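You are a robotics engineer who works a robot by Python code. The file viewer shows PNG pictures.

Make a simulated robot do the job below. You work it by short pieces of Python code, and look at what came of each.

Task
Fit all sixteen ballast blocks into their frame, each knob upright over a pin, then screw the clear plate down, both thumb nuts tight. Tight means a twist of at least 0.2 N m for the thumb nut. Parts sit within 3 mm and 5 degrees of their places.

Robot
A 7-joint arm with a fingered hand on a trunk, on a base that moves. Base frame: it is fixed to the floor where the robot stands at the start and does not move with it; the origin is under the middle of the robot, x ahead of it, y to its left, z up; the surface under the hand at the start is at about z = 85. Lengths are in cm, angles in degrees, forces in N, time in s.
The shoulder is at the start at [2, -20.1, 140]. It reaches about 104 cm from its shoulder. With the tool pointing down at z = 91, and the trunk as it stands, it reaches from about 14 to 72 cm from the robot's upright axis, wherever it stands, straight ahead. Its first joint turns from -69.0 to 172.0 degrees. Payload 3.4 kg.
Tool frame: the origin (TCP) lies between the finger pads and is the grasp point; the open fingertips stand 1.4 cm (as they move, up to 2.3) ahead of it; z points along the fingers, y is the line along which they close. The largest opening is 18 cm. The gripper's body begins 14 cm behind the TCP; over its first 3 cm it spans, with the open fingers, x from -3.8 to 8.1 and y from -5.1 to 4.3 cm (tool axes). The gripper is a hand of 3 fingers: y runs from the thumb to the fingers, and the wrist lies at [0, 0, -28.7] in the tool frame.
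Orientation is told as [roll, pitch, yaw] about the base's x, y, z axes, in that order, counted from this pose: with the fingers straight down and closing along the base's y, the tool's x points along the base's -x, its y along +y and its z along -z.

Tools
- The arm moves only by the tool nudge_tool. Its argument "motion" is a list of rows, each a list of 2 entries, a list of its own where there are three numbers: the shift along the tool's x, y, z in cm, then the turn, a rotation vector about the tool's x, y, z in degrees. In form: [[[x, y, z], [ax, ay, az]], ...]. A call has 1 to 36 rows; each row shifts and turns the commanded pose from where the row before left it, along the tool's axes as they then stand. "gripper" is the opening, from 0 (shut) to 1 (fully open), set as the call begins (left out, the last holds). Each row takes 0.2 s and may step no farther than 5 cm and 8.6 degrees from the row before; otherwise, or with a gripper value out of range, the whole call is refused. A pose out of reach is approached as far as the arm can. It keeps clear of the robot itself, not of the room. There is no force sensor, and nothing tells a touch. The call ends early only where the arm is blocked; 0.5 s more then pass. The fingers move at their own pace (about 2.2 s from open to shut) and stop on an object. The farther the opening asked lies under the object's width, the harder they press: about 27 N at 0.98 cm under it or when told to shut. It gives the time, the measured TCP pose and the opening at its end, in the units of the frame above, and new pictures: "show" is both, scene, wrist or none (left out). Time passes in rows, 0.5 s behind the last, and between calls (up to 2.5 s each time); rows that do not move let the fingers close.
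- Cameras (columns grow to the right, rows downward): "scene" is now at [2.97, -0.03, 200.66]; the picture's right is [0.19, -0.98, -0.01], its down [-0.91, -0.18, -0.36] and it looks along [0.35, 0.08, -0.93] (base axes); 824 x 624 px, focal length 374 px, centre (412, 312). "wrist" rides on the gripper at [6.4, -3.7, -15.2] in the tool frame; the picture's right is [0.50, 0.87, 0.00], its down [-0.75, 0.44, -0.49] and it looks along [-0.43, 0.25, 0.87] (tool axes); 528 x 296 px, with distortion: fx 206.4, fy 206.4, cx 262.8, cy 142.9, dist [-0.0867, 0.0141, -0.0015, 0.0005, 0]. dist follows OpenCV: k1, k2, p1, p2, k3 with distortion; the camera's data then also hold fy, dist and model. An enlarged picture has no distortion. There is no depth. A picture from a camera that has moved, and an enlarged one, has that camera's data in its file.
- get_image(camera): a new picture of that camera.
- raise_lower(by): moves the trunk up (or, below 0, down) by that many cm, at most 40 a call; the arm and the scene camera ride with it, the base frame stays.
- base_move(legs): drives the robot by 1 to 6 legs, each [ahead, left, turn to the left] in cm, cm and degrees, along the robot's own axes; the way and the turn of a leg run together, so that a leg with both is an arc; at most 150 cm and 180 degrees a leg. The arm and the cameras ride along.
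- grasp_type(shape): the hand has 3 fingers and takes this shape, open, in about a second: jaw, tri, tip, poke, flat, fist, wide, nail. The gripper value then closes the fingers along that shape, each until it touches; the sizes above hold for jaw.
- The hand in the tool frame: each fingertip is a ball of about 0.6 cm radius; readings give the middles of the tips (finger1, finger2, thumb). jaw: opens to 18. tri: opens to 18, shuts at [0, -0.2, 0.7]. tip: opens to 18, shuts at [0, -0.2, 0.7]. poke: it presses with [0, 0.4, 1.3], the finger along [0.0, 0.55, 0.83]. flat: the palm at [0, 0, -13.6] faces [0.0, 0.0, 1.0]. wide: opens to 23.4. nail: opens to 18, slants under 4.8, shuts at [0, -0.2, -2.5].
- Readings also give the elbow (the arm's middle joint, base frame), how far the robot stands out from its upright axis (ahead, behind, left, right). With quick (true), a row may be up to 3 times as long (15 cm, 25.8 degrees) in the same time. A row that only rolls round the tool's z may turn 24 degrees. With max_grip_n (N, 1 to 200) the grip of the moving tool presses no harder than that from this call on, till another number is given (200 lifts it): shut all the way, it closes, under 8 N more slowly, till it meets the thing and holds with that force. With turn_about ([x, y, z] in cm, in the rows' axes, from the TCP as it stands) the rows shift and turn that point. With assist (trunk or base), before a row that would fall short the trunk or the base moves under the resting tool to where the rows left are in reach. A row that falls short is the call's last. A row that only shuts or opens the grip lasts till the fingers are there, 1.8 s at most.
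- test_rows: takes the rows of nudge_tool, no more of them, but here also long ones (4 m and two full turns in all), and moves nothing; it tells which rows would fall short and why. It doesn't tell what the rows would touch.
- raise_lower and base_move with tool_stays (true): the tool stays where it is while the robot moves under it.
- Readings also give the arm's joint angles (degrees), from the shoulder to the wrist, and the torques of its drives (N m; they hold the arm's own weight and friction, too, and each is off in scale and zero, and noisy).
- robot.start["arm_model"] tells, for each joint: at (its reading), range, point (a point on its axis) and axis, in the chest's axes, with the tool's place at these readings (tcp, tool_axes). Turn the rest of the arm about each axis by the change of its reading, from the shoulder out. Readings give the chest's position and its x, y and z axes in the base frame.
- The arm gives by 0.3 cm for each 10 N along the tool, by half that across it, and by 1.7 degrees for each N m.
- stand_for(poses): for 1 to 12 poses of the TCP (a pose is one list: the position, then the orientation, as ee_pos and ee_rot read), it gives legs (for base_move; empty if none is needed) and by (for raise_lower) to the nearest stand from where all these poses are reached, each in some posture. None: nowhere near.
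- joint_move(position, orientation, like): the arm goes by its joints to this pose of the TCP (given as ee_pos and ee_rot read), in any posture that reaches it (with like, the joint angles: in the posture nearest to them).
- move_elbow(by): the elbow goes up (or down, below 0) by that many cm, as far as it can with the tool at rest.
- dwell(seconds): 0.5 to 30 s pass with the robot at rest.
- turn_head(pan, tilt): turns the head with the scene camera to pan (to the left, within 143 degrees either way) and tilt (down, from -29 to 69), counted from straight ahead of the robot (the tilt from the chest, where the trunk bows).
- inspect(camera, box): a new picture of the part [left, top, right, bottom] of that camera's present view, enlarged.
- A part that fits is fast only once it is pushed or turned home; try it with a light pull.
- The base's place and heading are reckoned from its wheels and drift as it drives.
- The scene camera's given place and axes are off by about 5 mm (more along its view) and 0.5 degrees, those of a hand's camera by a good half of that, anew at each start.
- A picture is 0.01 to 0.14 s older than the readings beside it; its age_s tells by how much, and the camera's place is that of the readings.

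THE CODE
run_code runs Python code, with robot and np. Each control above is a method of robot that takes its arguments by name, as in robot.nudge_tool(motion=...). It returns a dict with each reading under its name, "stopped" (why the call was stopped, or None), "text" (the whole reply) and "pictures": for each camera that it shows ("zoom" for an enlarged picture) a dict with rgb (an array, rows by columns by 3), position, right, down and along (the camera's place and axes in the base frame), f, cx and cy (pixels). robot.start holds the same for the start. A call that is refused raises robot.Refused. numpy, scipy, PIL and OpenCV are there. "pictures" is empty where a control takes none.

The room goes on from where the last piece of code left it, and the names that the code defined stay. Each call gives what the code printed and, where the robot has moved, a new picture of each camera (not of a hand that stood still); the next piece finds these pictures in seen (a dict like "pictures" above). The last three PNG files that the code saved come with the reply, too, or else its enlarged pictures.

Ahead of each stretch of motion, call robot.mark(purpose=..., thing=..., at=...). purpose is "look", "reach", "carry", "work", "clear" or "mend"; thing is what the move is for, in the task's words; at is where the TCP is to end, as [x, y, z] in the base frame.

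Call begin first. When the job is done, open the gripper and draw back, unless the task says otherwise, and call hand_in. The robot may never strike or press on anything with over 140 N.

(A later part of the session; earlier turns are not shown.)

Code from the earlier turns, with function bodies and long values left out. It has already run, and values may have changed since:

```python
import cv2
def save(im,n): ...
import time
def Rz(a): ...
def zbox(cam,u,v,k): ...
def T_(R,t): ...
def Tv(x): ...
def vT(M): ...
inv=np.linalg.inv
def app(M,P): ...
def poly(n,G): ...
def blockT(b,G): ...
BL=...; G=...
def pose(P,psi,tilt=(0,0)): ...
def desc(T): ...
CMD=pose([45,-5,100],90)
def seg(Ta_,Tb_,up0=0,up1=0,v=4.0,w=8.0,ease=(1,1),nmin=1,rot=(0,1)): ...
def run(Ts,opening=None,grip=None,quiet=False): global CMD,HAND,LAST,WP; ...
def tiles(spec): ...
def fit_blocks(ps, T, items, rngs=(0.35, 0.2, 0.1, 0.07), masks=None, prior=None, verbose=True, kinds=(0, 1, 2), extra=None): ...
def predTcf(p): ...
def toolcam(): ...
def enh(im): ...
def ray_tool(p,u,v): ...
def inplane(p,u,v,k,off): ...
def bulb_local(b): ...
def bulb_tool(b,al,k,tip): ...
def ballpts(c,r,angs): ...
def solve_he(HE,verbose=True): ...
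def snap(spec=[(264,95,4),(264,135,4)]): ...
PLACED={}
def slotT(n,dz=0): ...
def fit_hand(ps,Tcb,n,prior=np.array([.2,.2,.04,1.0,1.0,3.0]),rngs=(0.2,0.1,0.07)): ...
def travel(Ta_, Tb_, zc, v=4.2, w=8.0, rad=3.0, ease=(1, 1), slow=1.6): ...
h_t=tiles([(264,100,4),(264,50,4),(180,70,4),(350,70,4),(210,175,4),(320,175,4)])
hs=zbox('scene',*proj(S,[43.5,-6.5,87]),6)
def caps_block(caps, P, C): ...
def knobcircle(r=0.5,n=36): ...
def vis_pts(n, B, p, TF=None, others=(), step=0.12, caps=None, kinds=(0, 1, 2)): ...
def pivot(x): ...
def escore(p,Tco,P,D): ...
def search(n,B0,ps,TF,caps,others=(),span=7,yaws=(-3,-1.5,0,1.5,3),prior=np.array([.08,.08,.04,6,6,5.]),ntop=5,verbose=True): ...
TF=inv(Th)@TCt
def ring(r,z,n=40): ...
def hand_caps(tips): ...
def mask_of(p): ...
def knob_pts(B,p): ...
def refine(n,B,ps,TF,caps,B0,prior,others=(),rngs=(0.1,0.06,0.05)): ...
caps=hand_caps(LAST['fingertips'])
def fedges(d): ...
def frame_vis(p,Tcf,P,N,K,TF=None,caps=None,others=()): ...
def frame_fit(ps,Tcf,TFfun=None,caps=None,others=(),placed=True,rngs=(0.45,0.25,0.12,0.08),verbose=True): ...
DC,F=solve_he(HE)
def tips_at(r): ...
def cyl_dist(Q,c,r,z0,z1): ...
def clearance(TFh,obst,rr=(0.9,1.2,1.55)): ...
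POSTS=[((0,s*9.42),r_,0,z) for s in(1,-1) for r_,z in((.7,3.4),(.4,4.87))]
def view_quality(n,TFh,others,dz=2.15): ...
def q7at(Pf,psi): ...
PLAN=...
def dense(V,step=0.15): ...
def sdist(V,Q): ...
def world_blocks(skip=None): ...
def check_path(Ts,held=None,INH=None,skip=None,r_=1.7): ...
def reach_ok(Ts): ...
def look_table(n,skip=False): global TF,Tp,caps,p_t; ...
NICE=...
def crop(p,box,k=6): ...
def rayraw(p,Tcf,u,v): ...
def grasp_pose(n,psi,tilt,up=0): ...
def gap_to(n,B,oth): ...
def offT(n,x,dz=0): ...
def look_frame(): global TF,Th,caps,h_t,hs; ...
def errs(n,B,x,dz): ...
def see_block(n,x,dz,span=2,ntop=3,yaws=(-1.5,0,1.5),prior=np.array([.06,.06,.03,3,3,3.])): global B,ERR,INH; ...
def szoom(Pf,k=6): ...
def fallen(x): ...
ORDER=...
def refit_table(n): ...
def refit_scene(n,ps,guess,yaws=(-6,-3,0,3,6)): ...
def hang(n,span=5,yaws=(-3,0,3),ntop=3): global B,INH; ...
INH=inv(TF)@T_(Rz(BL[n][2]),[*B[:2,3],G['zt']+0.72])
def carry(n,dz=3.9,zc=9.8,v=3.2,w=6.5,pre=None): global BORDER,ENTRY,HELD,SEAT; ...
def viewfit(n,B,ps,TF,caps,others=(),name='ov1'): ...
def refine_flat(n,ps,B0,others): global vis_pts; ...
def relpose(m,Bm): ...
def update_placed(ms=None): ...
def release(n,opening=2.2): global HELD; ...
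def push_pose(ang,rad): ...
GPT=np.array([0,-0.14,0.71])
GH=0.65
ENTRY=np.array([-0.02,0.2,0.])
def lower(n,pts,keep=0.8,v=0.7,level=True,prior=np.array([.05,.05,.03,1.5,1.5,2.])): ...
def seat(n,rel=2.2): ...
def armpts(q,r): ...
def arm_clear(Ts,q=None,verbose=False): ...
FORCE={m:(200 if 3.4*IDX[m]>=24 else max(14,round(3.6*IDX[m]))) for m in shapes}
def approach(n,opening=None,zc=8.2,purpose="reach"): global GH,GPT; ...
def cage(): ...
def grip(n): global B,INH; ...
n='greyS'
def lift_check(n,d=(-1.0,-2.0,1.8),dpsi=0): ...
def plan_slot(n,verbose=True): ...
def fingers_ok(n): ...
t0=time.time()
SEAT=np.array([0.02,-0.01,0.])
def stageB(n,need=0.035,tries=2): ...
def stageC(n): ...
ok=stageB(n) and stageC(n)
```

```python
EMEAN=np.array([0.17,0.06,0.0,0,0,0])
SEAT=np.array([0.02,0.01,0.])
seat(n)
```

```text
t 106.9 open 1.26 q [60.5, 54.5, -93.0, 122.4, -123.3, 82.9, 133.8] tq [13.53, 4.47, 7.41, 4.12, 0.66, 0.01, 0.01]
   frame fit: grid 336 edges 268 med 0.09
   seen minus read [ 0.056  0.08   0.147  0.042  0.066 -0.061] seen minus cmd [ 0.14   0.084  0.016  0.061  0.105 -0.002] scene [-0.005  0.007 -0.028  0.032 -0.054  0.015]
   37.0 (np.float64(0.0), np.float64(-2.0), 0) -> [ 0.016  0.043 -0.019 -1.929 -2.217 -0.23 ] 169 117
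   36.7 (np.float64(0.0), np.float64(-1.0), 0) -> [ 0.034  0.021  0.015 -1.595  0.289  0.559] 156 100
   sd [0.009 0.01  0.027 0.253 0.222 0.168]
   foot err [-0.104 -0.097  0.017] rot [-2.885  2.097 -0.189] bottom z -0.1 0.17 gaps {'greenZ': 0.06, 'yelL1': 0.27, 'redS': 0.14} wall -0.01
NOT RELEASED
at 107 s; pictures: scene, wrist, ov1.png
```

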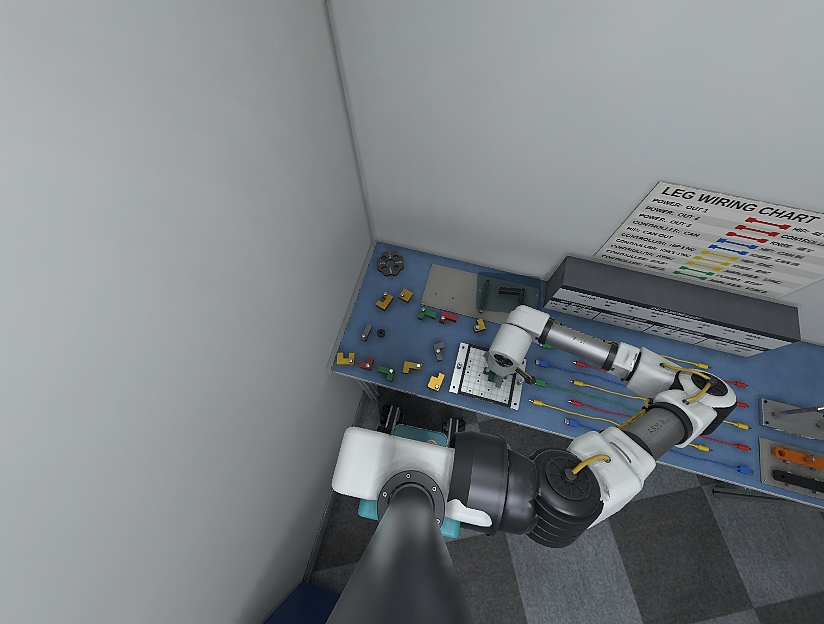

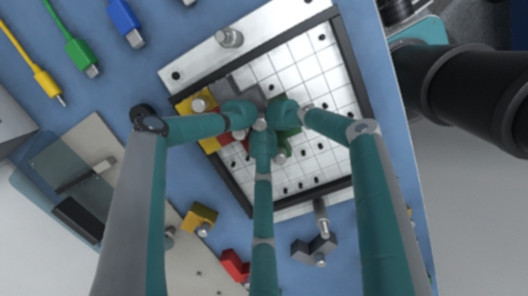

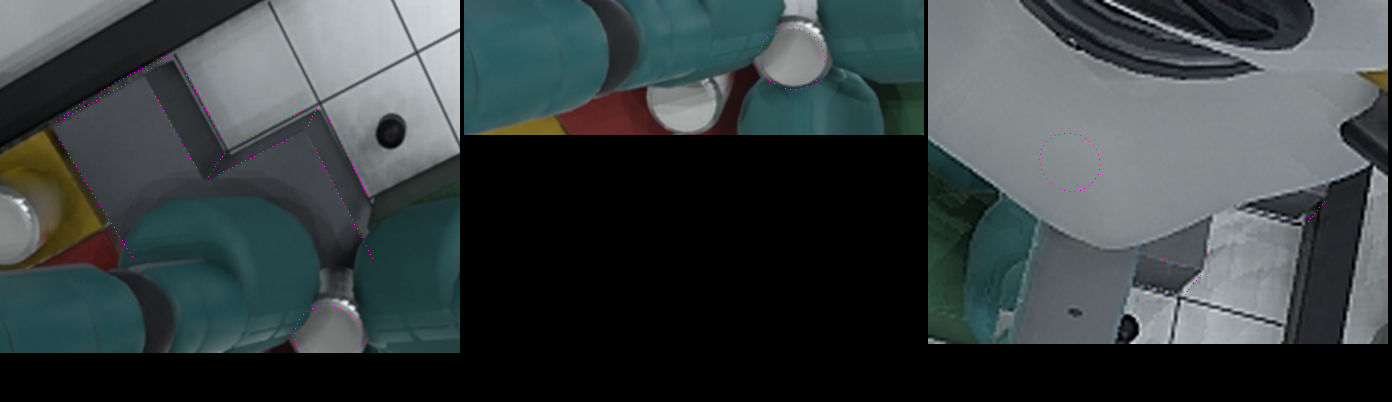

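```python
_vis0=vis_pts
def vis_pts(n,B,p,TF=None,others=(),step=0.12,caps=None,kinds=None):
    if kinds is None: kinds=(0,2) if (abs(B[:2,3]).max()<7.5 and B[2,3]<G['H']+0.35) else (0,1,2)
    return _vis0(n,B,p,TF,others,step,caps,kinds)
def seat(n,rel=2.2):
    lower(n,[(SEAT,-0.04)],v=0.45,level=False,prior=np.array([.05,.05,.03,.7,.7,1.5]))
    if ERR[4].mean()<0.12 and np.abs(ERR[0][:2]).max()<0.12: release(n,rel);return True
    print('NOT RELEASED');return False
oth=[(m,Bm) for m,Bm in PLACED.items() if m!=n]
B=search(n,offT(n,SEAT),h_t[:2]+[hs],TF,caps,oth,span=1,ntop=2,yaws=(-1,0,1),prior=np.array([.08,.08,.05,1,1,1.5]));ERR=errs(n,B,SEAT,0);INH=inv(TF)@B
if ERR[4].mean()<0.12: release(n)
save(cv2.resize(zbox('wrist',264,110,2.6)['rgb'],None,fx=2,fy=2,interpolation=cv2.INTER_CUBIC),'ov1')
```

```text
32.0 (np.float64(0.0), np.float64(-1.0), -1) -> [ 0.07  -0.005  0.003 -0.492 -0.432 -0.1  ] 132 90
   31.0 (np.float64(1.0), np.float64(-1.0), -1) -> [ 0.069 -0.004  0.002 -0.475 -0.442 -0.12 ] 130 89
   sd [0.01  0.013 0.036 0.483 0.3   0.22 ]
   foot err [-0.028 -0.09   0.003] rot [-0.432  0.492 -0.1  ] bottom z -0.01 0.03 gaps {'greenZ': 0.13, 'yelL1': 0.19, 'redS': 0.14} wall 0.0
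released: open 2.19 [[1.37, 0.84, 0.69], [-1.33, 0.67, 0.61], [0.01, -1.72, 0.64]]
   frame fit: grid 349 edges 281 med 0.09
   seen minus read [-0.068  0.109  0.025  0.008  0.141 -0.038] seen minus cmd [ 0.17   0.072  0.078  0.07   0.023 -0.086] scene [ 0.005 -0.002 -0.027  0.029 -0.05   0.013]
    greenZ [-0.08  -0.044  0.261] 159 117
    yelL1 [0.063 0.016 0.346] 110 82
    redS [ 0.07  -0.034  0.255] 106 93
    greyS [ 0.011 -0.084  0.466] 122 91
at 108 s; pictures: scene, wrist, ov1.png
```

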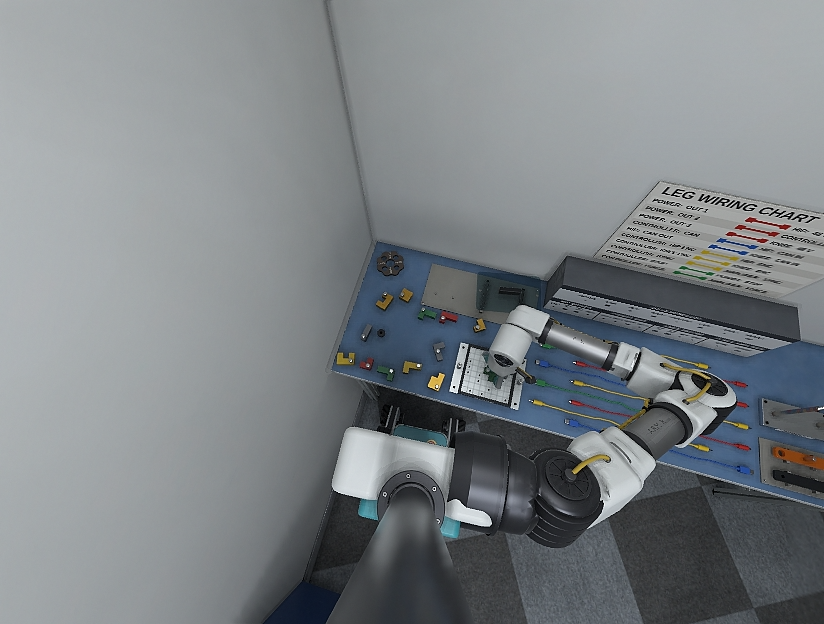

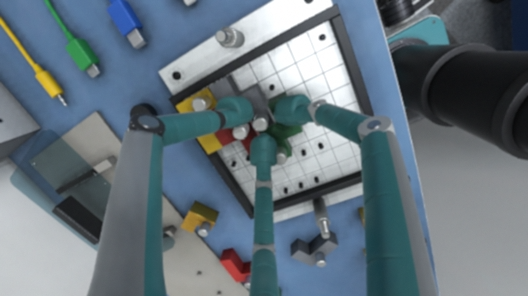

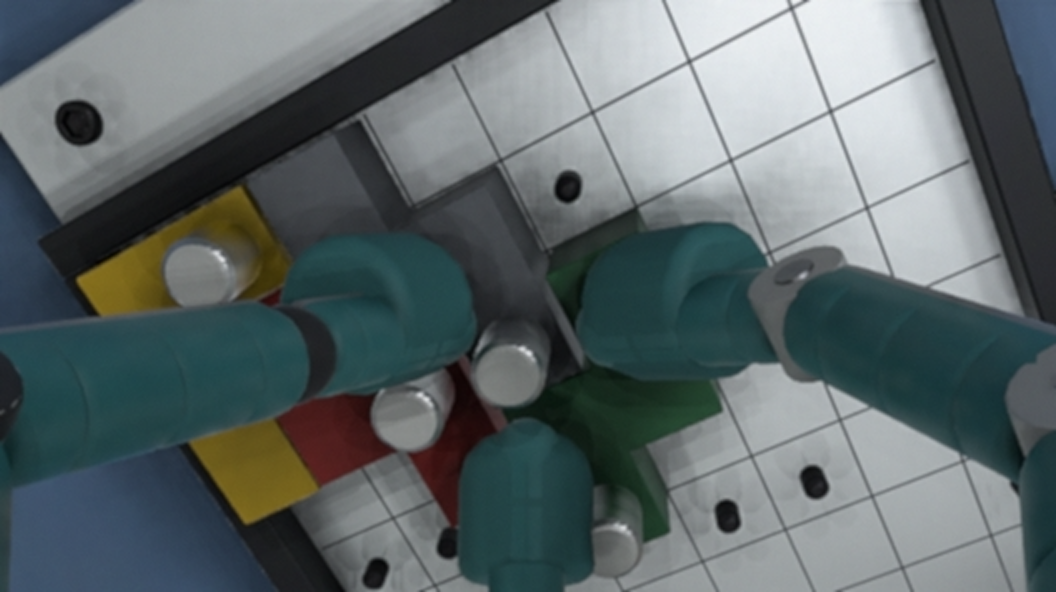

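```python
n='goldV';approach(n);grip(n)
```

```text
path: 14 rows; clearance block 9.00 fingers -0.09 left wall 37.6 back wall 16.4
   arm (np.float64(37.5), np.float64(13.1), array([  69.,   41.,  -95.,   97., -108.,   73.,   46.]))
Traceback (most recent call last):
  File "code80", line 2, in <module>
    n='goldV';approach(n);grip(n)
              ~~~~~~~~^^^
  File "code73", line 9, in approach
    assert c>0.05 and w>0.8 and min(a[:2])>1.2 and reach_ok(Ts)
           ^^^^^^^^^^^^^^^^^^^^^^^^^^^^^^^^^^^^^^^^^^^^^^^^^^^^
AssertionError
at 108 s; pictures: none, as the robot has not moved
```

```python
def check_path(Ts,held=None,INH=None,skip=None,r_=None):
    oth=world_blocks(held or skip);cyl=POSTS+[(Bm[:2,3],0.6,-1,Bm[2,3]+1.4) for m,Bm in oth];nm=['post']*4+[m for m,_ in oth];bb=bf=(9,'');wl=wb=99;A=[];prev=CMD
    e=T_(np.eye(3),TF[:3,3]-(inv(F)@CMD)[:3,3]);caps=hand_caps(LAST['fingertips'])
    for T in Ts:
        d=vT(inv(prev)@T);A+=[prev@Tv(d*u) for u in (.33,.67,1)];prev=T
    for i,T in enumerate(A):
        Tf=e@inv(F)@T
        for a,b,rc in caps:
            Q=app(Tf,np.linspace(a,b,6));wl=min(wl,49.2-Q[:,1].max()-rc);wb=min(wb,37.0-Q[:,0].max()-rc)
            if Q[:,2].min()<7 and rc<0.7: bf=min(bf,min((cyl_dist(Q,*o).min()-rc,f'{k}@{i//3}') for o,k in zip(cyl,nm)))
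        if held:
            V=dense(poly(held,G),0.4);Q=app(Tf@INH,np.c_[V,V[:,0]*0-G['H']]);bb=min(bb,min((cyl_dist(Q,*o).min(),f'{k}@{i//3}') for o,k in zip(cyl,nm)))
    print(f'   path: {len(Ts)} rows; clearance block {bb[0]:.2f} {bb[1]} fingers {bf[0]:.2f} {bf[1]} left wall {wl:.1f} back wall {wb:.1f}');return min(bb[0],bf[0]),min(wl,wb)
Ts=travel(CMD,F@grasp_pose(n,*PLAN[n],1.0),F[2,3]+8.2,rad=2.6);print(check_path(Ts,skip=n))
```

```text
path: 14 rows; clearance block 9.00  fingers 0.06 greyS@0 left wall 37.5 back wall 16.0
(np.float64(0.05776645643147349), np.float64(16.035083310590664))
at 108 s; pictures: none, as the robot has not moved
```

```python
def approach(n,opening=None,zc=8.2,purpose="reach"):
    global GPT,GH
    psi,tilt=PLAN[n];GPT=np.array([0.04,-0.2 if FORCE[n]==200 else -0.14,0.71]);GH=0.67+0.01*np.hypot(*tilt)
    Ts=travel(CMD,F@grasp_pose(n,psi,tilt,1.0),F[2,3]+zc,rad=2.6)
    c,w=check_path(Ts,skip=n);a=arm_clear(Ts);print('   arm',a)
    assert c>-0.05 and w>0.8 and min(a[:2])>1.2 and reach_ok(Ts)
    robot.mark(purpose=purpose,thing=NICE[n]+" ballast block",at=[float(x) for x in (F@grasp_pose(n,psi,tilt))[:3,3]])
    run(Ts,opening=opening);look_table(n);refit_table(n)
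n='goldV';approach(n);grip(n)
```

```text
path: 14 rows; clearance block 9.00  fingers 0.06 greyS@0 left wall 37.5 back wall 16.0
   arm (np.float64(37.5), np.float64(13.1), array([  69.,   41.,  -95.,   97., -108.,   73.,   46.]))
t 111.7 open 2.2 cmd [ 57.058   0.349  89.352 108.232  -0.003  -0.029] hand-cmd [ 0.134 -0.105 -0.008  0.304 -0.04   0.101]
   q [70.0, 40.4, -95.4, 97.7, -108.3, 74.5, 46.3] tq [18.71, 2.5, 8.38, 2.64, 0.65, -0.15, 0.09] tips [[1.48, 0.81, 0.69], [-1.52, 0.88, 0.72], [0.01, -1.72, 0.64]] trunk 3.7
n 314 med 0.21 inl 0.93
   seen minus read [ 0.006 -0.004 -0.041 -0.084  0.009  0.026] seen minus cmd [ 0.138 -0.106 -0.049  0.207 -0.075  0.14 ]
   block vs map [-0.003 -0.     0.    -0.003 -0.001  0.138] (151, np.int64(140))
   7 N: open 1.2 [[1.02, 0.68, 0.72], [-0.59, 0.45, 0.6], [-0.03, -1.25, 0.74]]
t 114.7 14 N: open 1.21 [[0.86, 0.61, 0.71], [-0.45, 0.44, 0.6], [-0.05, -1.23, 0.59]]
n 114 med 0.35 inl 0.84
   seen minus read [-0.141 -0.17   0.054  0.058  0.007  0.014] seen minus cmd [ 0.041 -0.076  0.012  0.468 -0.166  0.24 ]
   sd [0.012 0.015 0.028 0.482 0.671 0.751]
   moved by grip [-0.026 -0.002 -0.005 -0.11  -0.06   3.877] grip point in tool [ 0.037 -0.194  0.756] cage 0.69
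at 115 s; pictures: scene, wrist, ov2.png, ov1.png
```

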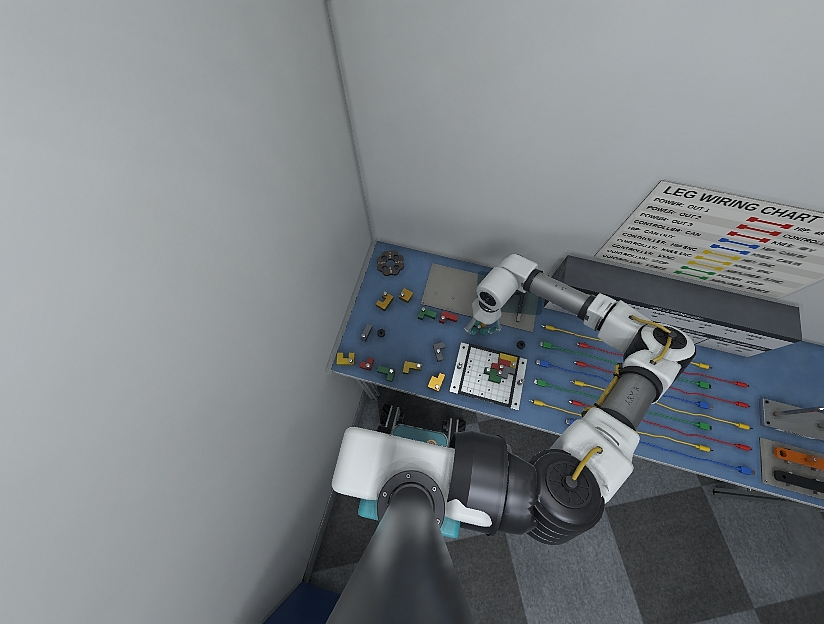

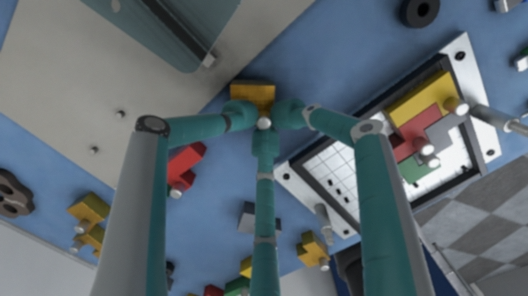

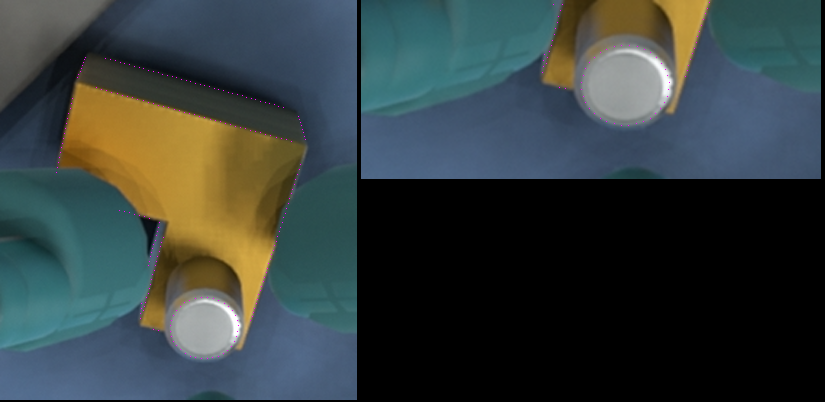

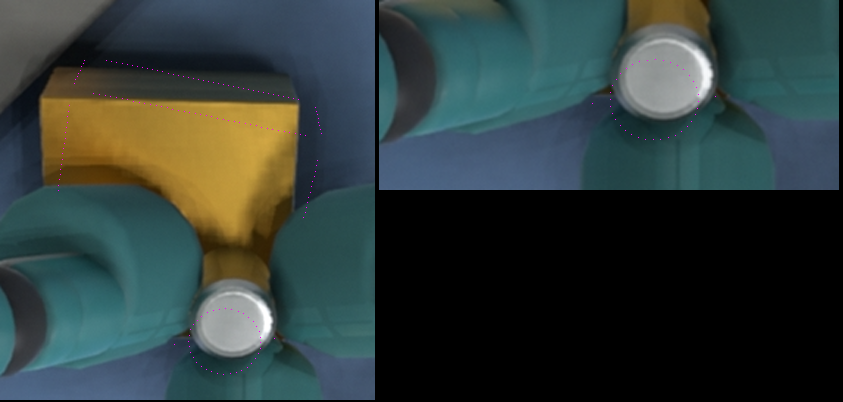

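```python
def wide_fit(n,B0,ps,TF,caps,others=(),prior=np.array([.2,.2,.03,1,1,6.])):
    vp=None;sc=[]
    for a in np.arange(-24,24.1,2):
        Ba=B0@T_(Rz(a),[0,0,0]);vp=[vis_pts(n,Ba,p,TF,others,0.25,caps) for p in ps];kp=[knob_pts(Ba,p) for p in ps]
        for dx in np.arange(-.36,.361,.06):
            for dy in np.arange(-.36,.361,.06):
                BB=T_(np.eye(3),[dx,dy,0])@Ba;sc.append((sum(escore(p,p['Tcf']@BB,np.vstack([v[0],k[0]]),np.vstack([v[1],k[1]])) for p,v,k in zip(ps,vp,kp)),a,dx,dy))
    sc.sort(reverse=True);out=[]
    for s_,a,dx,dy in sc[:6]:
        BB=T_(np.eye(3),[dx,dy,0])@B0@T_(Rz(a),[0,0,0]);out.append(refine(n,BB,ps,TF,caps,BB,prior,others))
    o=max(out,key=lambda o:o[2]-0.5*(o[1]-o[2]));print('   wide fit',o[1],o[2]);return o[0]
def after_grip(n):
    global B,INH
    B0=blockT(BL[n],G);B=wide_fit(n,B0,p_t[:2],TF,caps)
    INH=inv(TF)@B;print('   moved by grip',vT(inv(B0)@B),'grip point in tool',app(INH,[0,0,GH]),'cage',round(cage(),2));viewfit(n,B,p_t[:2],TF,caps)
after_grip(n)
t=np.array(LAST['fingertips']);k=app(INH,[0,0,GH]);print(np.linalg.norm((t-k)[:,:2],axis=1),np.degrees(np.arctan2((t-k)[:,1],(t-k)[:,0])),'tips over top',app(inv(INH),t)[:,2])
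```

```text
wide fit 121 102
   moved by grip [-0.022 -0.291  0.056  1.35  -1.584 13.343] grip point in tool [ 0.337 -0.261  0.696] cage 0.8
[1.016 1.054 1.044] [  59.019  138.328 -111.777] tips over top [0.69  0.754 0.745]
at 115 s; pictures: ov1.png
```

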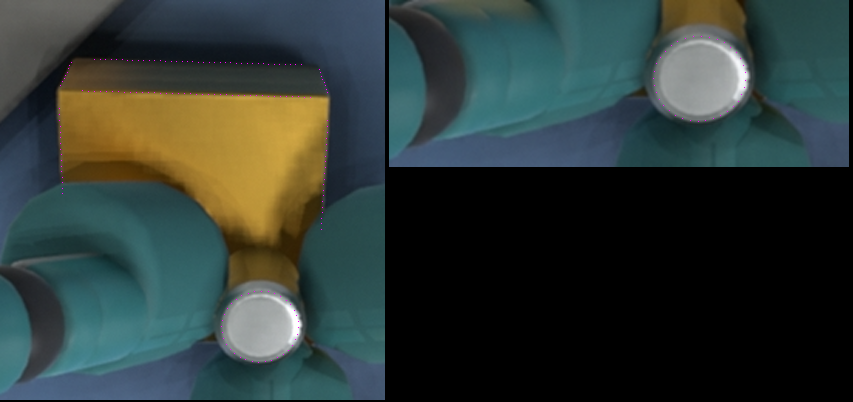

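```python
def cage():
    t=np.array(LAST['fingertips']);k=app(INH,[0,0,GH]);a=np.sort(np.degrees(np.arctan2((t-k)[:,1],(t-k)[:,0]))%360);return float(np.diff(np.r_[a,a[0]+360]).max())
def grip(n):
    global INH,B
    want=grasp_pose(n,*PLAN[n],0);e=desc(TF)-desc(inv(F)@CMD);want[:3,3]+=0.4*(e[:3]-np.array([.08,.04,0.0]))
    run(seg(CMD,CMD@inv(TF)@want,v=0.7,nmin=2,ease=(0,0)),quiet=True)
    run([CMD],opening=0,grip=7,quiet=True);print('   7 N: open',LAST['opening'],LAST['fingertips'])
    run([CMD],opening=0,grip=FORCE[n],quiet=True);print('t',LAST['time_s'],FORCE[n],'N: open',LAST['opening'],LAST['fingertips'])
    look_table(n,skip=True);after_grip(n);print('   tips over top',app(inv(INH),LAST['fingertips'])[:,2])
robot.mark(purpose="mend",thing="gold corner ballast block, gripping anew",at=[float(x) for x in CMD[:3,3]])
run([CMD],opening=2.4,quiet=True)
BL[n]=np.array([*B[:2,3],vT(B)[5]]);look_table(n);refit_table(n)
GH=0.82;GPT=np.array([0.0,-0.1,0.71]);PLAN[n]=(116,(0,0))
grip(n)
```

```text
n 299 med 0.46 inl 0.62
   seen minus read [-0.159 -0.182  0.038 -0.031  0.026  0.028] seen minus cmd [ 0.031 -0.077  0.018  0.403 -0.097  0.222]
   block vs map [-0.039 -0.007  0.    -0.005 -0.     1.154] (167, np.int64(123))
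   7 N: open 0.7 [[0.98, 0.55, 0.7], [-0.85, 0.5, 0.76], [-0.02, -0.76, 0.69]]
t 119.5 14 N: open 0.68 [[0.98, 0.55, 0.7], [-0.84, 0.54, 0.65], [0.05, -0.6, 0.75]]
n 49 med 0.37 inl 0.76
   seen minus read [-0.106 -0.024  0.049  0.07   0.01   0.006] seen minus cmd [0.107 0.049 0.002 0.134 0.129 0.037]
   wide fit 125 119
   moved by grip [-0.377  0.047  0.025  0.169 -0.079  2.793] grip point in tool [0.146 0.353 0.675] cage 155.92
   tips over top [0.795 0.843 0.749]
at 120 s; pictures: scene, wrist, ov2.png, ov1.png
```

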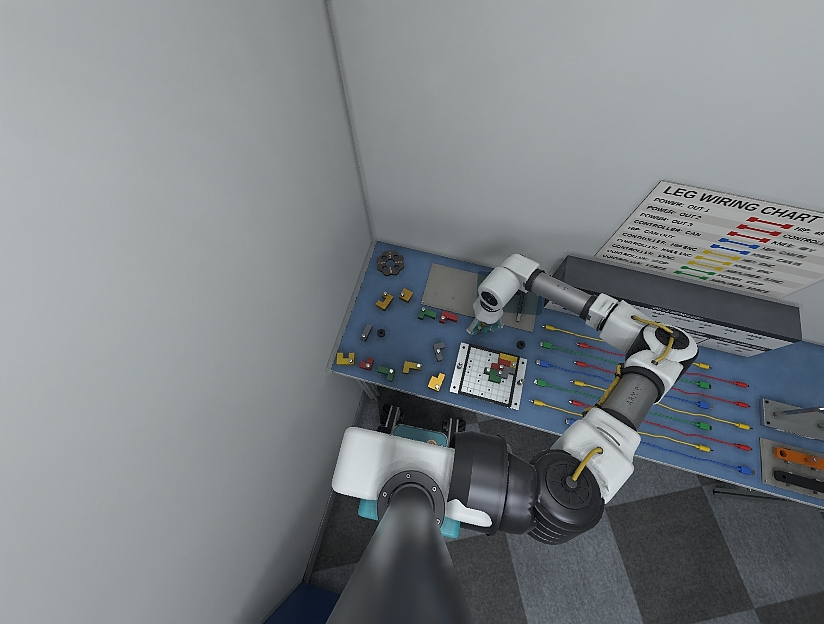

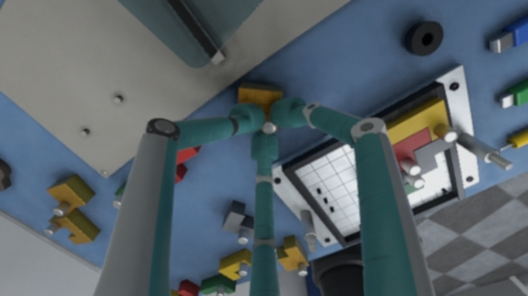

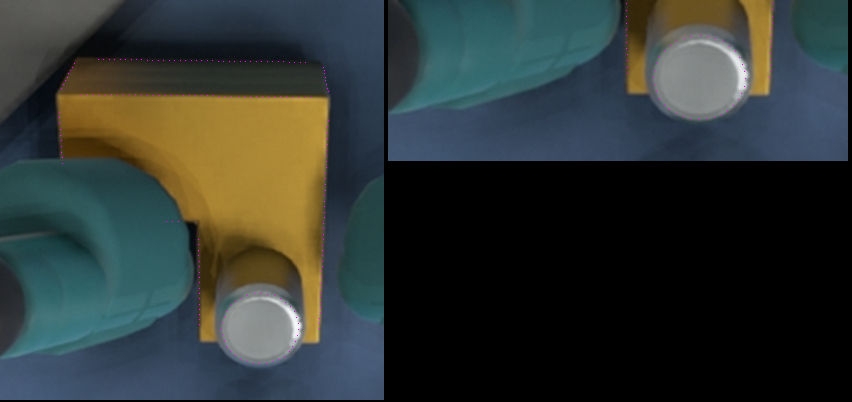

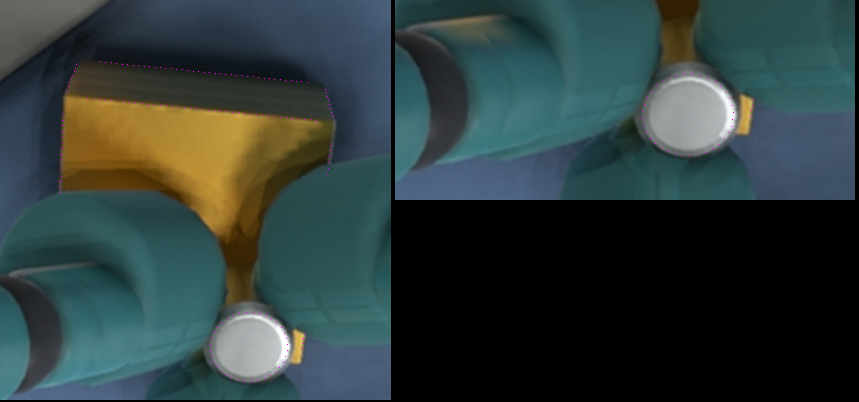

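```python
def centre(n,tol=0.075,tries=2,first=True):
    for k in range(tries+1):
        want=grasp_pose(n,*PLAN[n],0);kp=app(inv(TF),[*BL[n][:2],G['zt']+GH]);print('   knob in tool',kp)
        if (np.abs(kp-GPT)[:2].max()<tol and abs(kp[2]-GPT[2])<0.09) or k==tries: return
        if k==0 and first:
            e=desc(TF)-desc(inv(F)@CMD);want[:3,3]+=0.4*(e[:3]-np.array([.1,.05,0.0]));tg=CMD@inv(TF)@want
        else: tg=CMD@T_(np.eye(3),0.9*(kp-GPT))
        run(seg(CMD,tg,v=0.7,nmin=2 if k==0 else 1,ease=(0,0)),quiet=True);look_table(n);refit_table(n)
def grip(n,first=True):
    centre(n,first=first)
    run([CMD],opening=0,grip=7,quiet=True);print('   7 N: open',LAST['opening'],LAST['fingertips'])
    run([CMD],opening=0,grip=FORCE[n],quiet=True);print('t',LAST['time_s'],FORCE[n],'N: open',LAST['opening'],LAST['fingertips'])
    look_table(n,skip=True);after_grip(n);print('   tips over top',app(inv(INH),LAST['fingertips'])[:,2])
run([CMD],opening=2.4,quiet=True)
BL[n]=np.array([*B[:2,3],vT(B)[5]]);look_table(n);refit_table(n)
GH=0.80;GPT=np.array([0.0,-0.23,0.71])
grip(n,first=False)
```

```text
n 243 med 0.23 inl 0.76
   seen minus read [-0.087 -0.035  0.042  0.17   0.049  0.017] seen minus cmd [0.127 0.041 0.035 0.225 0.178 0.044]
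   block vs map [ 0.    -0.002  0.    -0.005  0.002  0.245] (158, np.int64(137))
   knob in tool [0.129 0.367 0.753]
n 221 med 0.19 inl 0.9
   seen minus read [ 0.093 -0.15   0.066  0.253  0.064  0.021] seen minus cmd [ 0.084 -0.026  0.04   0.271  0.206 -0.068]
   block vs map [ 0.001  0.002  0.    -0.005  0.    -0.103] (161, np.int64(142))
   knob in tool [-0.03  -0.238  0.72 ]
   7 N: open 1.02 [[0.81, 0.38, 0.74], [-0.97, 0.53, 0.65], [0.01, -1.11, 0.7]]
t 123.6 14 N: open 0.97 [[0.73, 0.35, 0.7], [-0.87, 0.63, 0.68], [0.01, -1.0, 0.7]]
n 42 med 0.32 inl 0.6
   seen minus read [ 0.033 -0.085  0.02   0.013  0.007  0.005] seen minus cmd [ 0.029  0.034 -0.045  0.021  0.13  -0.062]
   wide fit 119 114
   moved by grip [-0.094  0.182 -0.015 -0.118  0.076  1.164] grip point in tool [-0.082 -0.1    0.65 ] cage 138.61
   tips over top [0.744 0.768 0.756]
at 124 s; pictures: scene, wrist, ov2.png, ov1.png
```

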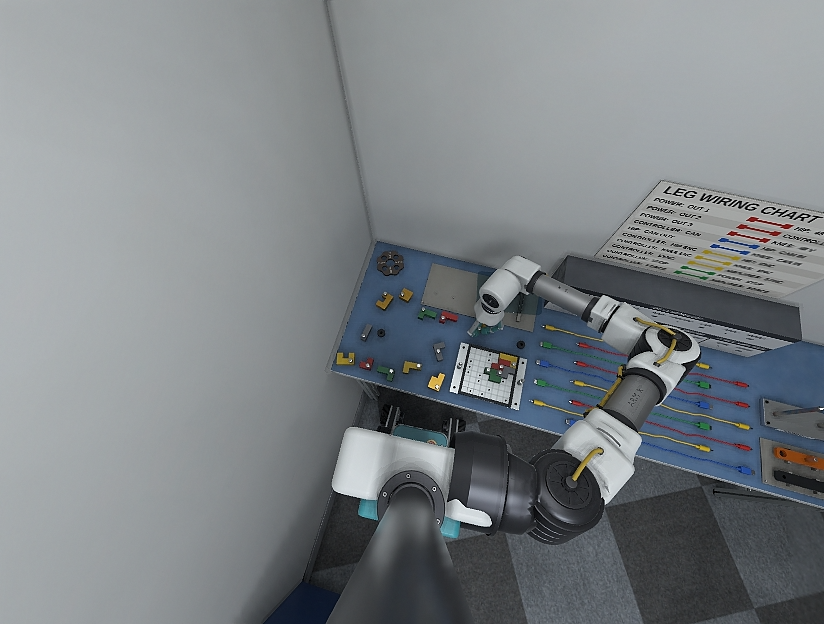

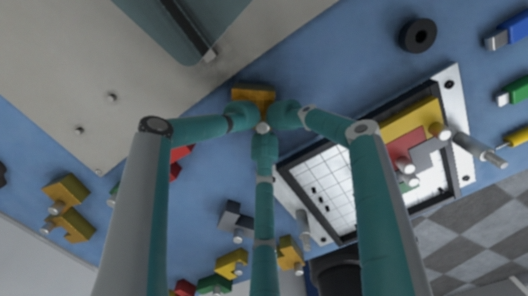

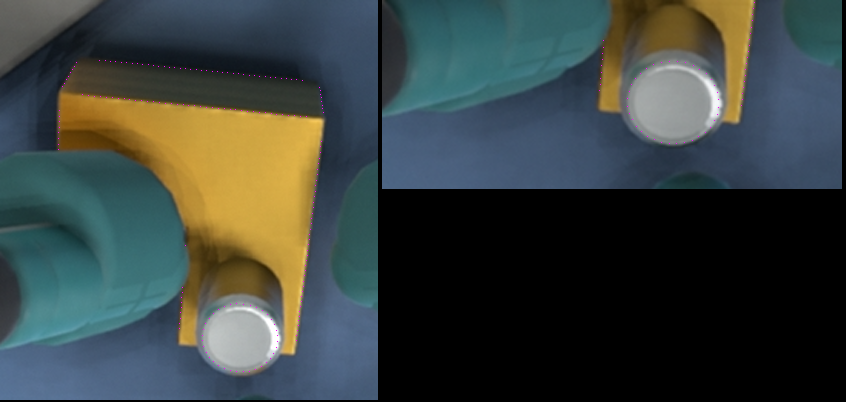

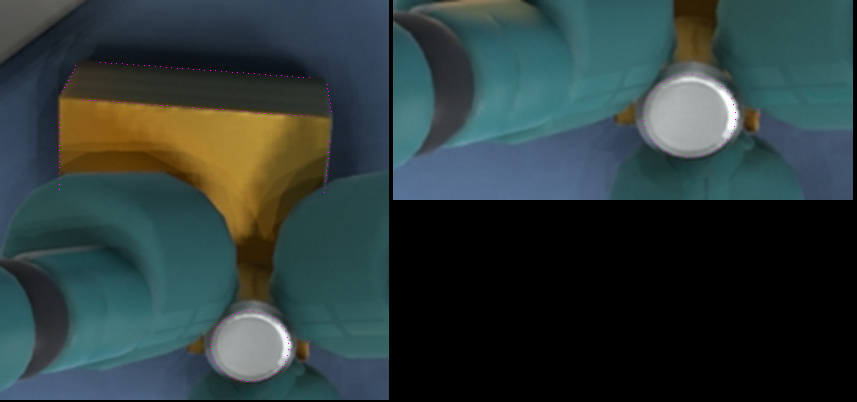

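```python
lift_check(n,(-1.2,-1.2,1.8),-8)
if cage()<148: carry(n,dz=3.7);fingers_ok(n)
```

```text
path: 2 rows; clearance block 9.00  fingers 8.63 post@1 left wall 38.9 back wall 16.2
t 124.6 open 1.01 [[0.73, 0.35, 0.7], [-0.86, 0.53, 0.58], [0.0, -0.93, 0.52]]
n 43 med 0.28 inl 0.74
   seen minus read [-0.15  -0.142  0.027  0.083  0.005  0.005] seen minus cmd [ 0.077  0.086 -0.01   0.185  0.103  0.088]
   20.9 (np.float64(2.0), np.float64(-1.0), 0) -> [ 0.005  0.032 -0.036  1.526 -0.401  0.333] 114 114
   20.2 (np.float64(3.0), np.float64(-1.0), 0) -> [ 0.005  0.032 -0.036  1.526 -0.401  0.333] 114 114
   sd [0.006 0.012 0.03  0.199 0.482 0.301]
grip point in tool [-0.112 -0.09   0.686] knob axis in tool [ 1.327 -0.681] tilt [ 0.92  -1.255] over bench 1.71 1.81
   cage 137.26
   seat [ 0.05  -0.025  0.   ] ({'greenZ': 0.06, 'greyS': 0.03}, 0.06) entry [-0.125 -0.225  0.   ] ({'greenZ': 0.26, 'greyS': 0.23}, -0.14)
   path: 13 rows; clearance block 0.89 greyS@12 fingers 2.97 greyS@12 left wall 39.5 back wall 17.7
   to [ 42.58  -11.07   92.966  64.017  -1.495  -0.06 ]
t 127.6 open 0.98 cmd [ 42.58  -11.07   92.966  64.017  -1.495  -0.06 ] hand-cmd [ 0.237  0.018  0.097  0.298 -0.015  0.17 ]
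   q [65.8, 64.4, -94.5, 127.5, -115.6, 77.6, 96.6] tq [12.2, 4.23, 7.19, 3.31, 0.78, -0.11, 0.1] tips [[0.6, 0.42, 0.72], [-0.83, 0.58, 0.77], [0.0, -0.93, 0.52]] trunk 3.7
   frame fit: grid 340 edges 263 med 0.09
   seen minus read [-0.084  0.091 -0.01   0.061  0.079  0.009] seen minus cmd [0.154 0.112 0.086 0.347 0.042 0.219] scene [-0.004  0.002 -0.027  0.066 -0.052  0.019]
   25.8 (np.float64(0.0), np.float64(1.0), 0) -> [-0.003 -0.006  0.034  0.312  0.195 -0.641] 124 116
   25.5 (np.float64(1.0), np.float64(1.0), 0) -> [-0.003 -0.006  0.034  0.289  0.215 -0.604] 124 116
   25.2 (np.float64(0.0), np.float64(0.0), 0) -> [-0.003 -0.006  0.034  0.312  0.196 -0.641] 124 116
   25.0 (np.float64(1.0), np.float64(-1.0), -2) -> [-0.003 -0.006  0.034  0.312  0.197 -0.642] 124 116
   24.8 (np.float64(-1.0), np.float64(1.0), 0) -> [-0.003 -0.006  0.034  0.312  0.196 -0.641] 124 116
   sd [0.006 0.009 0.023 0.199 0.307 0.241]
   foot err [0.128 0.124 0.12 ] rot [ 0.353  0.424 -0.298] bottom z 3.78 3.83 gaps {'greenZ': 0.14, 'greyS': 0.11} wall -0.03
   grip point [-0.105 -0.09   0.652] axis in tool [ 1.523 -0.994]
   finger clearance at the seat (ball, pad) [0.77 0.2 ] at entry [1.07 0.39]
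at 128 s; pictures: scene, wrist, ov1.png
```

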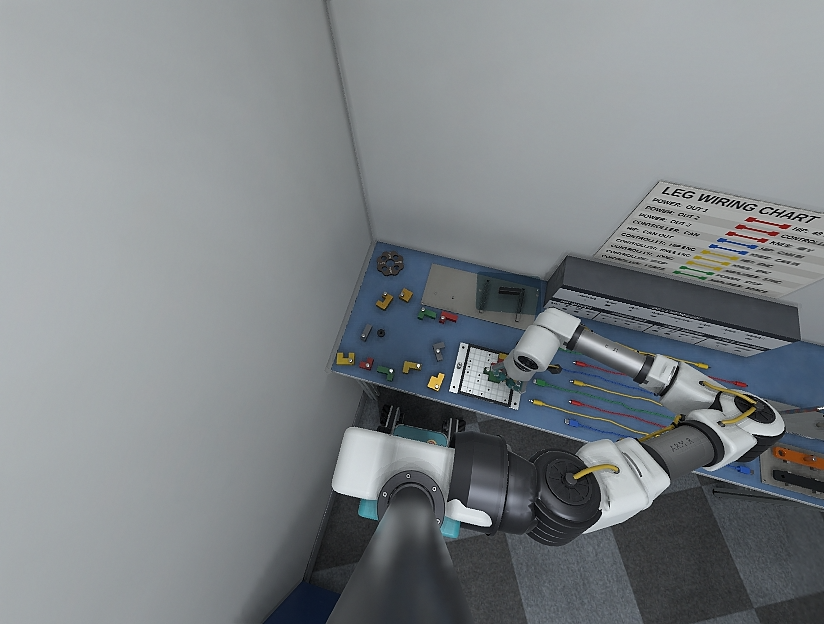

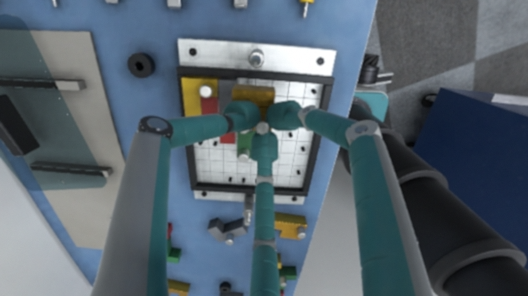

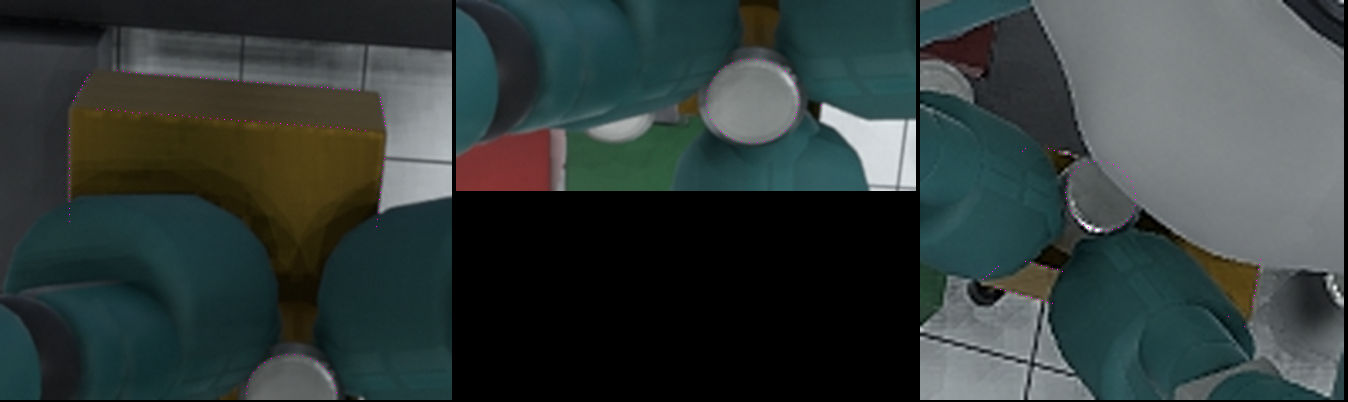

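```python
SEAT=np.array([0.04,0.0,0.])
def stageBC(n):
    dzc=1.27 if BORDER else 0.72
    lower(n,[(ENTRY,2.3),(ENTRY,1.65),(SEAT,dzc)],keep=0.5,v=0.7)
    return abs(ERR[0][2])<0.17 and np.abs(ERR[1][:2]).max()<2.5
ok=stageBC(n);print(ok)
if ok and ERR[3]>0.0: seat(n)
```

```text
t 129.1 open 0.98 q [63.1, 63.0, -95.5, 125.8, -119.2, 75.8, 97.5] tq [12.54, 4.36, 7.02, 3.7, 0.75, -0.05, 0.08]
   frame fit: grid 330 edges 219 med 0.1
   seen minus read [ 0.022  0.08   0.109  0.067  0.059 -0.07 ] seen minus cmd [ 0.049  0.046  0.01  -0.114  0.027  0.009] scene [ 0.003  0.005 -0.026  0.051 -0.057  0.016]
   26.6 (np.float64(0.0), np.float64(1.0), 0) -> [ 0.004 -0.001  0.007  0.079  0.097 -0.014] 112 96
   26.3 (np.float64(-2.0), np.float64(-2.0), 0) -> [ 0.005  0.004 -0.024 -2.486 -0.388  0.051] 113 108
   sd [0.006 0.01  0.024 0.195 0.415 0.265]
   foot err [-0.083 -0.155 -0.054] rot [-2.479 -0.492 -0.237] bottom z 1.17 1.35 gaps {'greenZ': 0.19, 'greyS': 0.15} wall -0.08
True
at 129 s; pictures: scene, wrist, ov1.png
```

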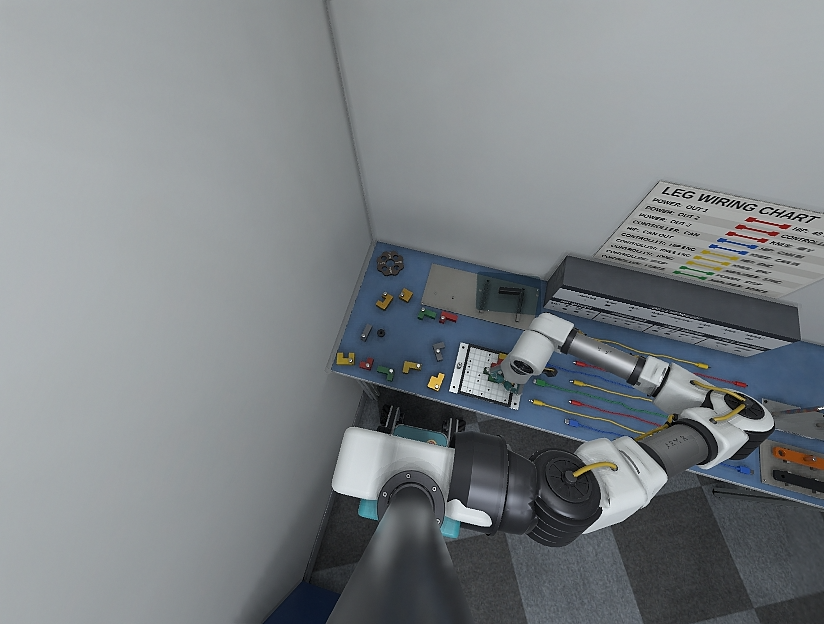

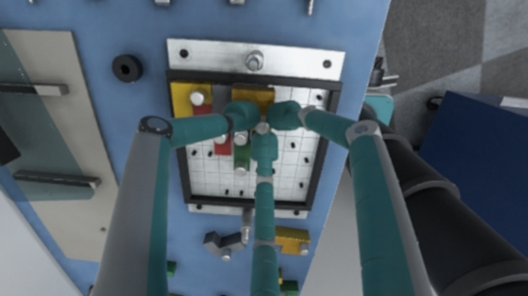

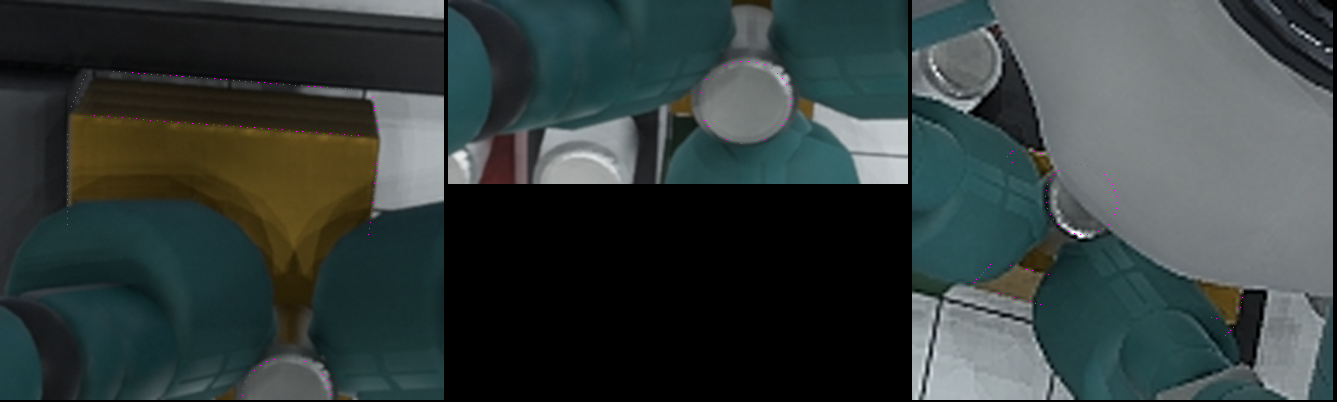

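```python
def search(n,B0,ps,TF,caps,others=(),span=7,yaws=(-3,-1.5,0,1.5,3),prior=np.array([.08,.08,.04,6,6,5.]),ntop=5,verbose=True):
    sc=[]
    for rx in np.arange(-span,span+.1,1.0):
        for ry in np.arange(-span,span+.1,1.0):
            B=B0@pivot([0,0,0,rx,ry,0]);vp=[vis_pts(n,B,p,TF,others,0.3,caps) for p in ps]
            for rz in yaws:
                BB=B0@pivot([0,0,0,rx,ry,rz]);sc.append((sum(escore(p,p['Tcf']@BB,v[0],v[1]) for p,v in zip(ps,vp)),rx,ry,rz))
    sc.sort(reverse=True);out=[];seen_=[]
    for s_,rx,ry,rz in [(0,0,0,0)]+sc[:ntop]:
        B,nd,ni,sd=refine(n,B0@pivot([0,0,0,rx,ry,rz]),ps,TF,caps,B0,prior,others)
        e=vT(T_(np.eye(3),[0,0,-GH])@inv(B0)@B@T_(np.eye(3),[0,0,GH]));score=ni-0.5*(nd-ni)-8*np.minimum((e/prior)**2,4).sum()
        out.append((score,B,sd))
        if verbose and not any(np.abs(e-x).max()<0.15 for x in seen_): print('     fit',e,nd,ni,round(score))
        seen_.append(e)
    out.sort(key=lambda o:-o[0]);return out[0][1]
INH=INH@inv(pivot([0.005,0.004,-0.024,-2.486,-0.388,0.051]))
oth=[(m,Bm) for m,Bm in PLACED.items() if m!=n]
B=search(n,TF@INH,h_t[:2]+[hs],TF,caps,oth,span=2,ntop=2,yaws=(-1,0,1),prior=np.array([.05,.05,.03,1.2,1.2,1.5]));ERR=errs(n,B,SEAT,1.27);INH=inv(TF)@B
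def seat(n,rel=2.2):
    foot=ERR[0];pts=[(SEAT,-0.04)]
    if BORDER: pts=[(SEAT,1.17)]+pts
    lower(n,pts,v=0.45,level=False,keep=0.9,prior=np.array([.05,.05,.03,.7,.7,1.5]))
    if ERR[4].mean()<0.12 and np.abs(ERR[0][:2]).max()<0.12: release(n,rel);return True
    print('NOT RELEASED');return False
seat(n)
```

```text
fit [ 0.004 -0.001  0.007  0.078  0.096 -0.014] 112 96 87
     fit [ 0.005  0.003 -0.023 -2.473 -0.39   0.052] 113 108 68
   foot err [-0.107 -0.037 -0.025] rot [ 0.086 -0.016 -0.3  ] bottom z 1.24 1.25 gaps {'greenZ': 0.07, 'greyS': 0.05} wall 0.04
t 130.2 open 1.04 q [64.1, 62.5, -97.8, 124.7, -119.6, 74.1, 97.2] tq [13.37, 4.48, 7.52, 3.4, 0.74, 0.04, 0.08]
   frame fit: grid 308 edges 215 med 0.11
   seen minus read [-0.025  0.04   0.01   0.016  0.065 -0.01 ] seen minus cmd [ 0.086 -0.016  0.052  0.07   0.1    0.123] scene [-0.011  0.005 -0.026  0.062 -0.063  0.018]
     fit [-0.019  0.01   0.009  0.03  -0.105  0.456] 74 68 62
   foot err [ 0.003 -0.047  0.052] rot [ 0.19  -0.     0.639] bottom z 0.0 0.01 gaps {'greenZ': 0.09, 'greyS': 0.04} wall 0.03
released: open 2.11 [[1.29, 0.77, 0.71], [-1.32, 0.95, 0.65], [-0.04, -1.51, 0.62]]
   frame fit: grid 304 edges 217 med 0.11
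   seen minus read [-0.023  0.045  0.003  0.016  0.075 -0.017] seen minus cmd [ 0.052 -0.059  0.052  0.076  0.081  0.062] scene [-0.002  0.006 -0.036  0.063 -0.063  0.021]
    greenZ [-0.077 -0.016  0.189] 167 123
    yelL1 [0.064 0.022 0.459] 80 73
    redS [ 0.065 -0.037  0.137] 201 156
    greyS [ 0.009 -0.122  0.42 ] 142 104
    goldV [ 0.049 -0.051  0.268] 146 128
at 132 s; pictures: scene, wrist, ov1.png
```

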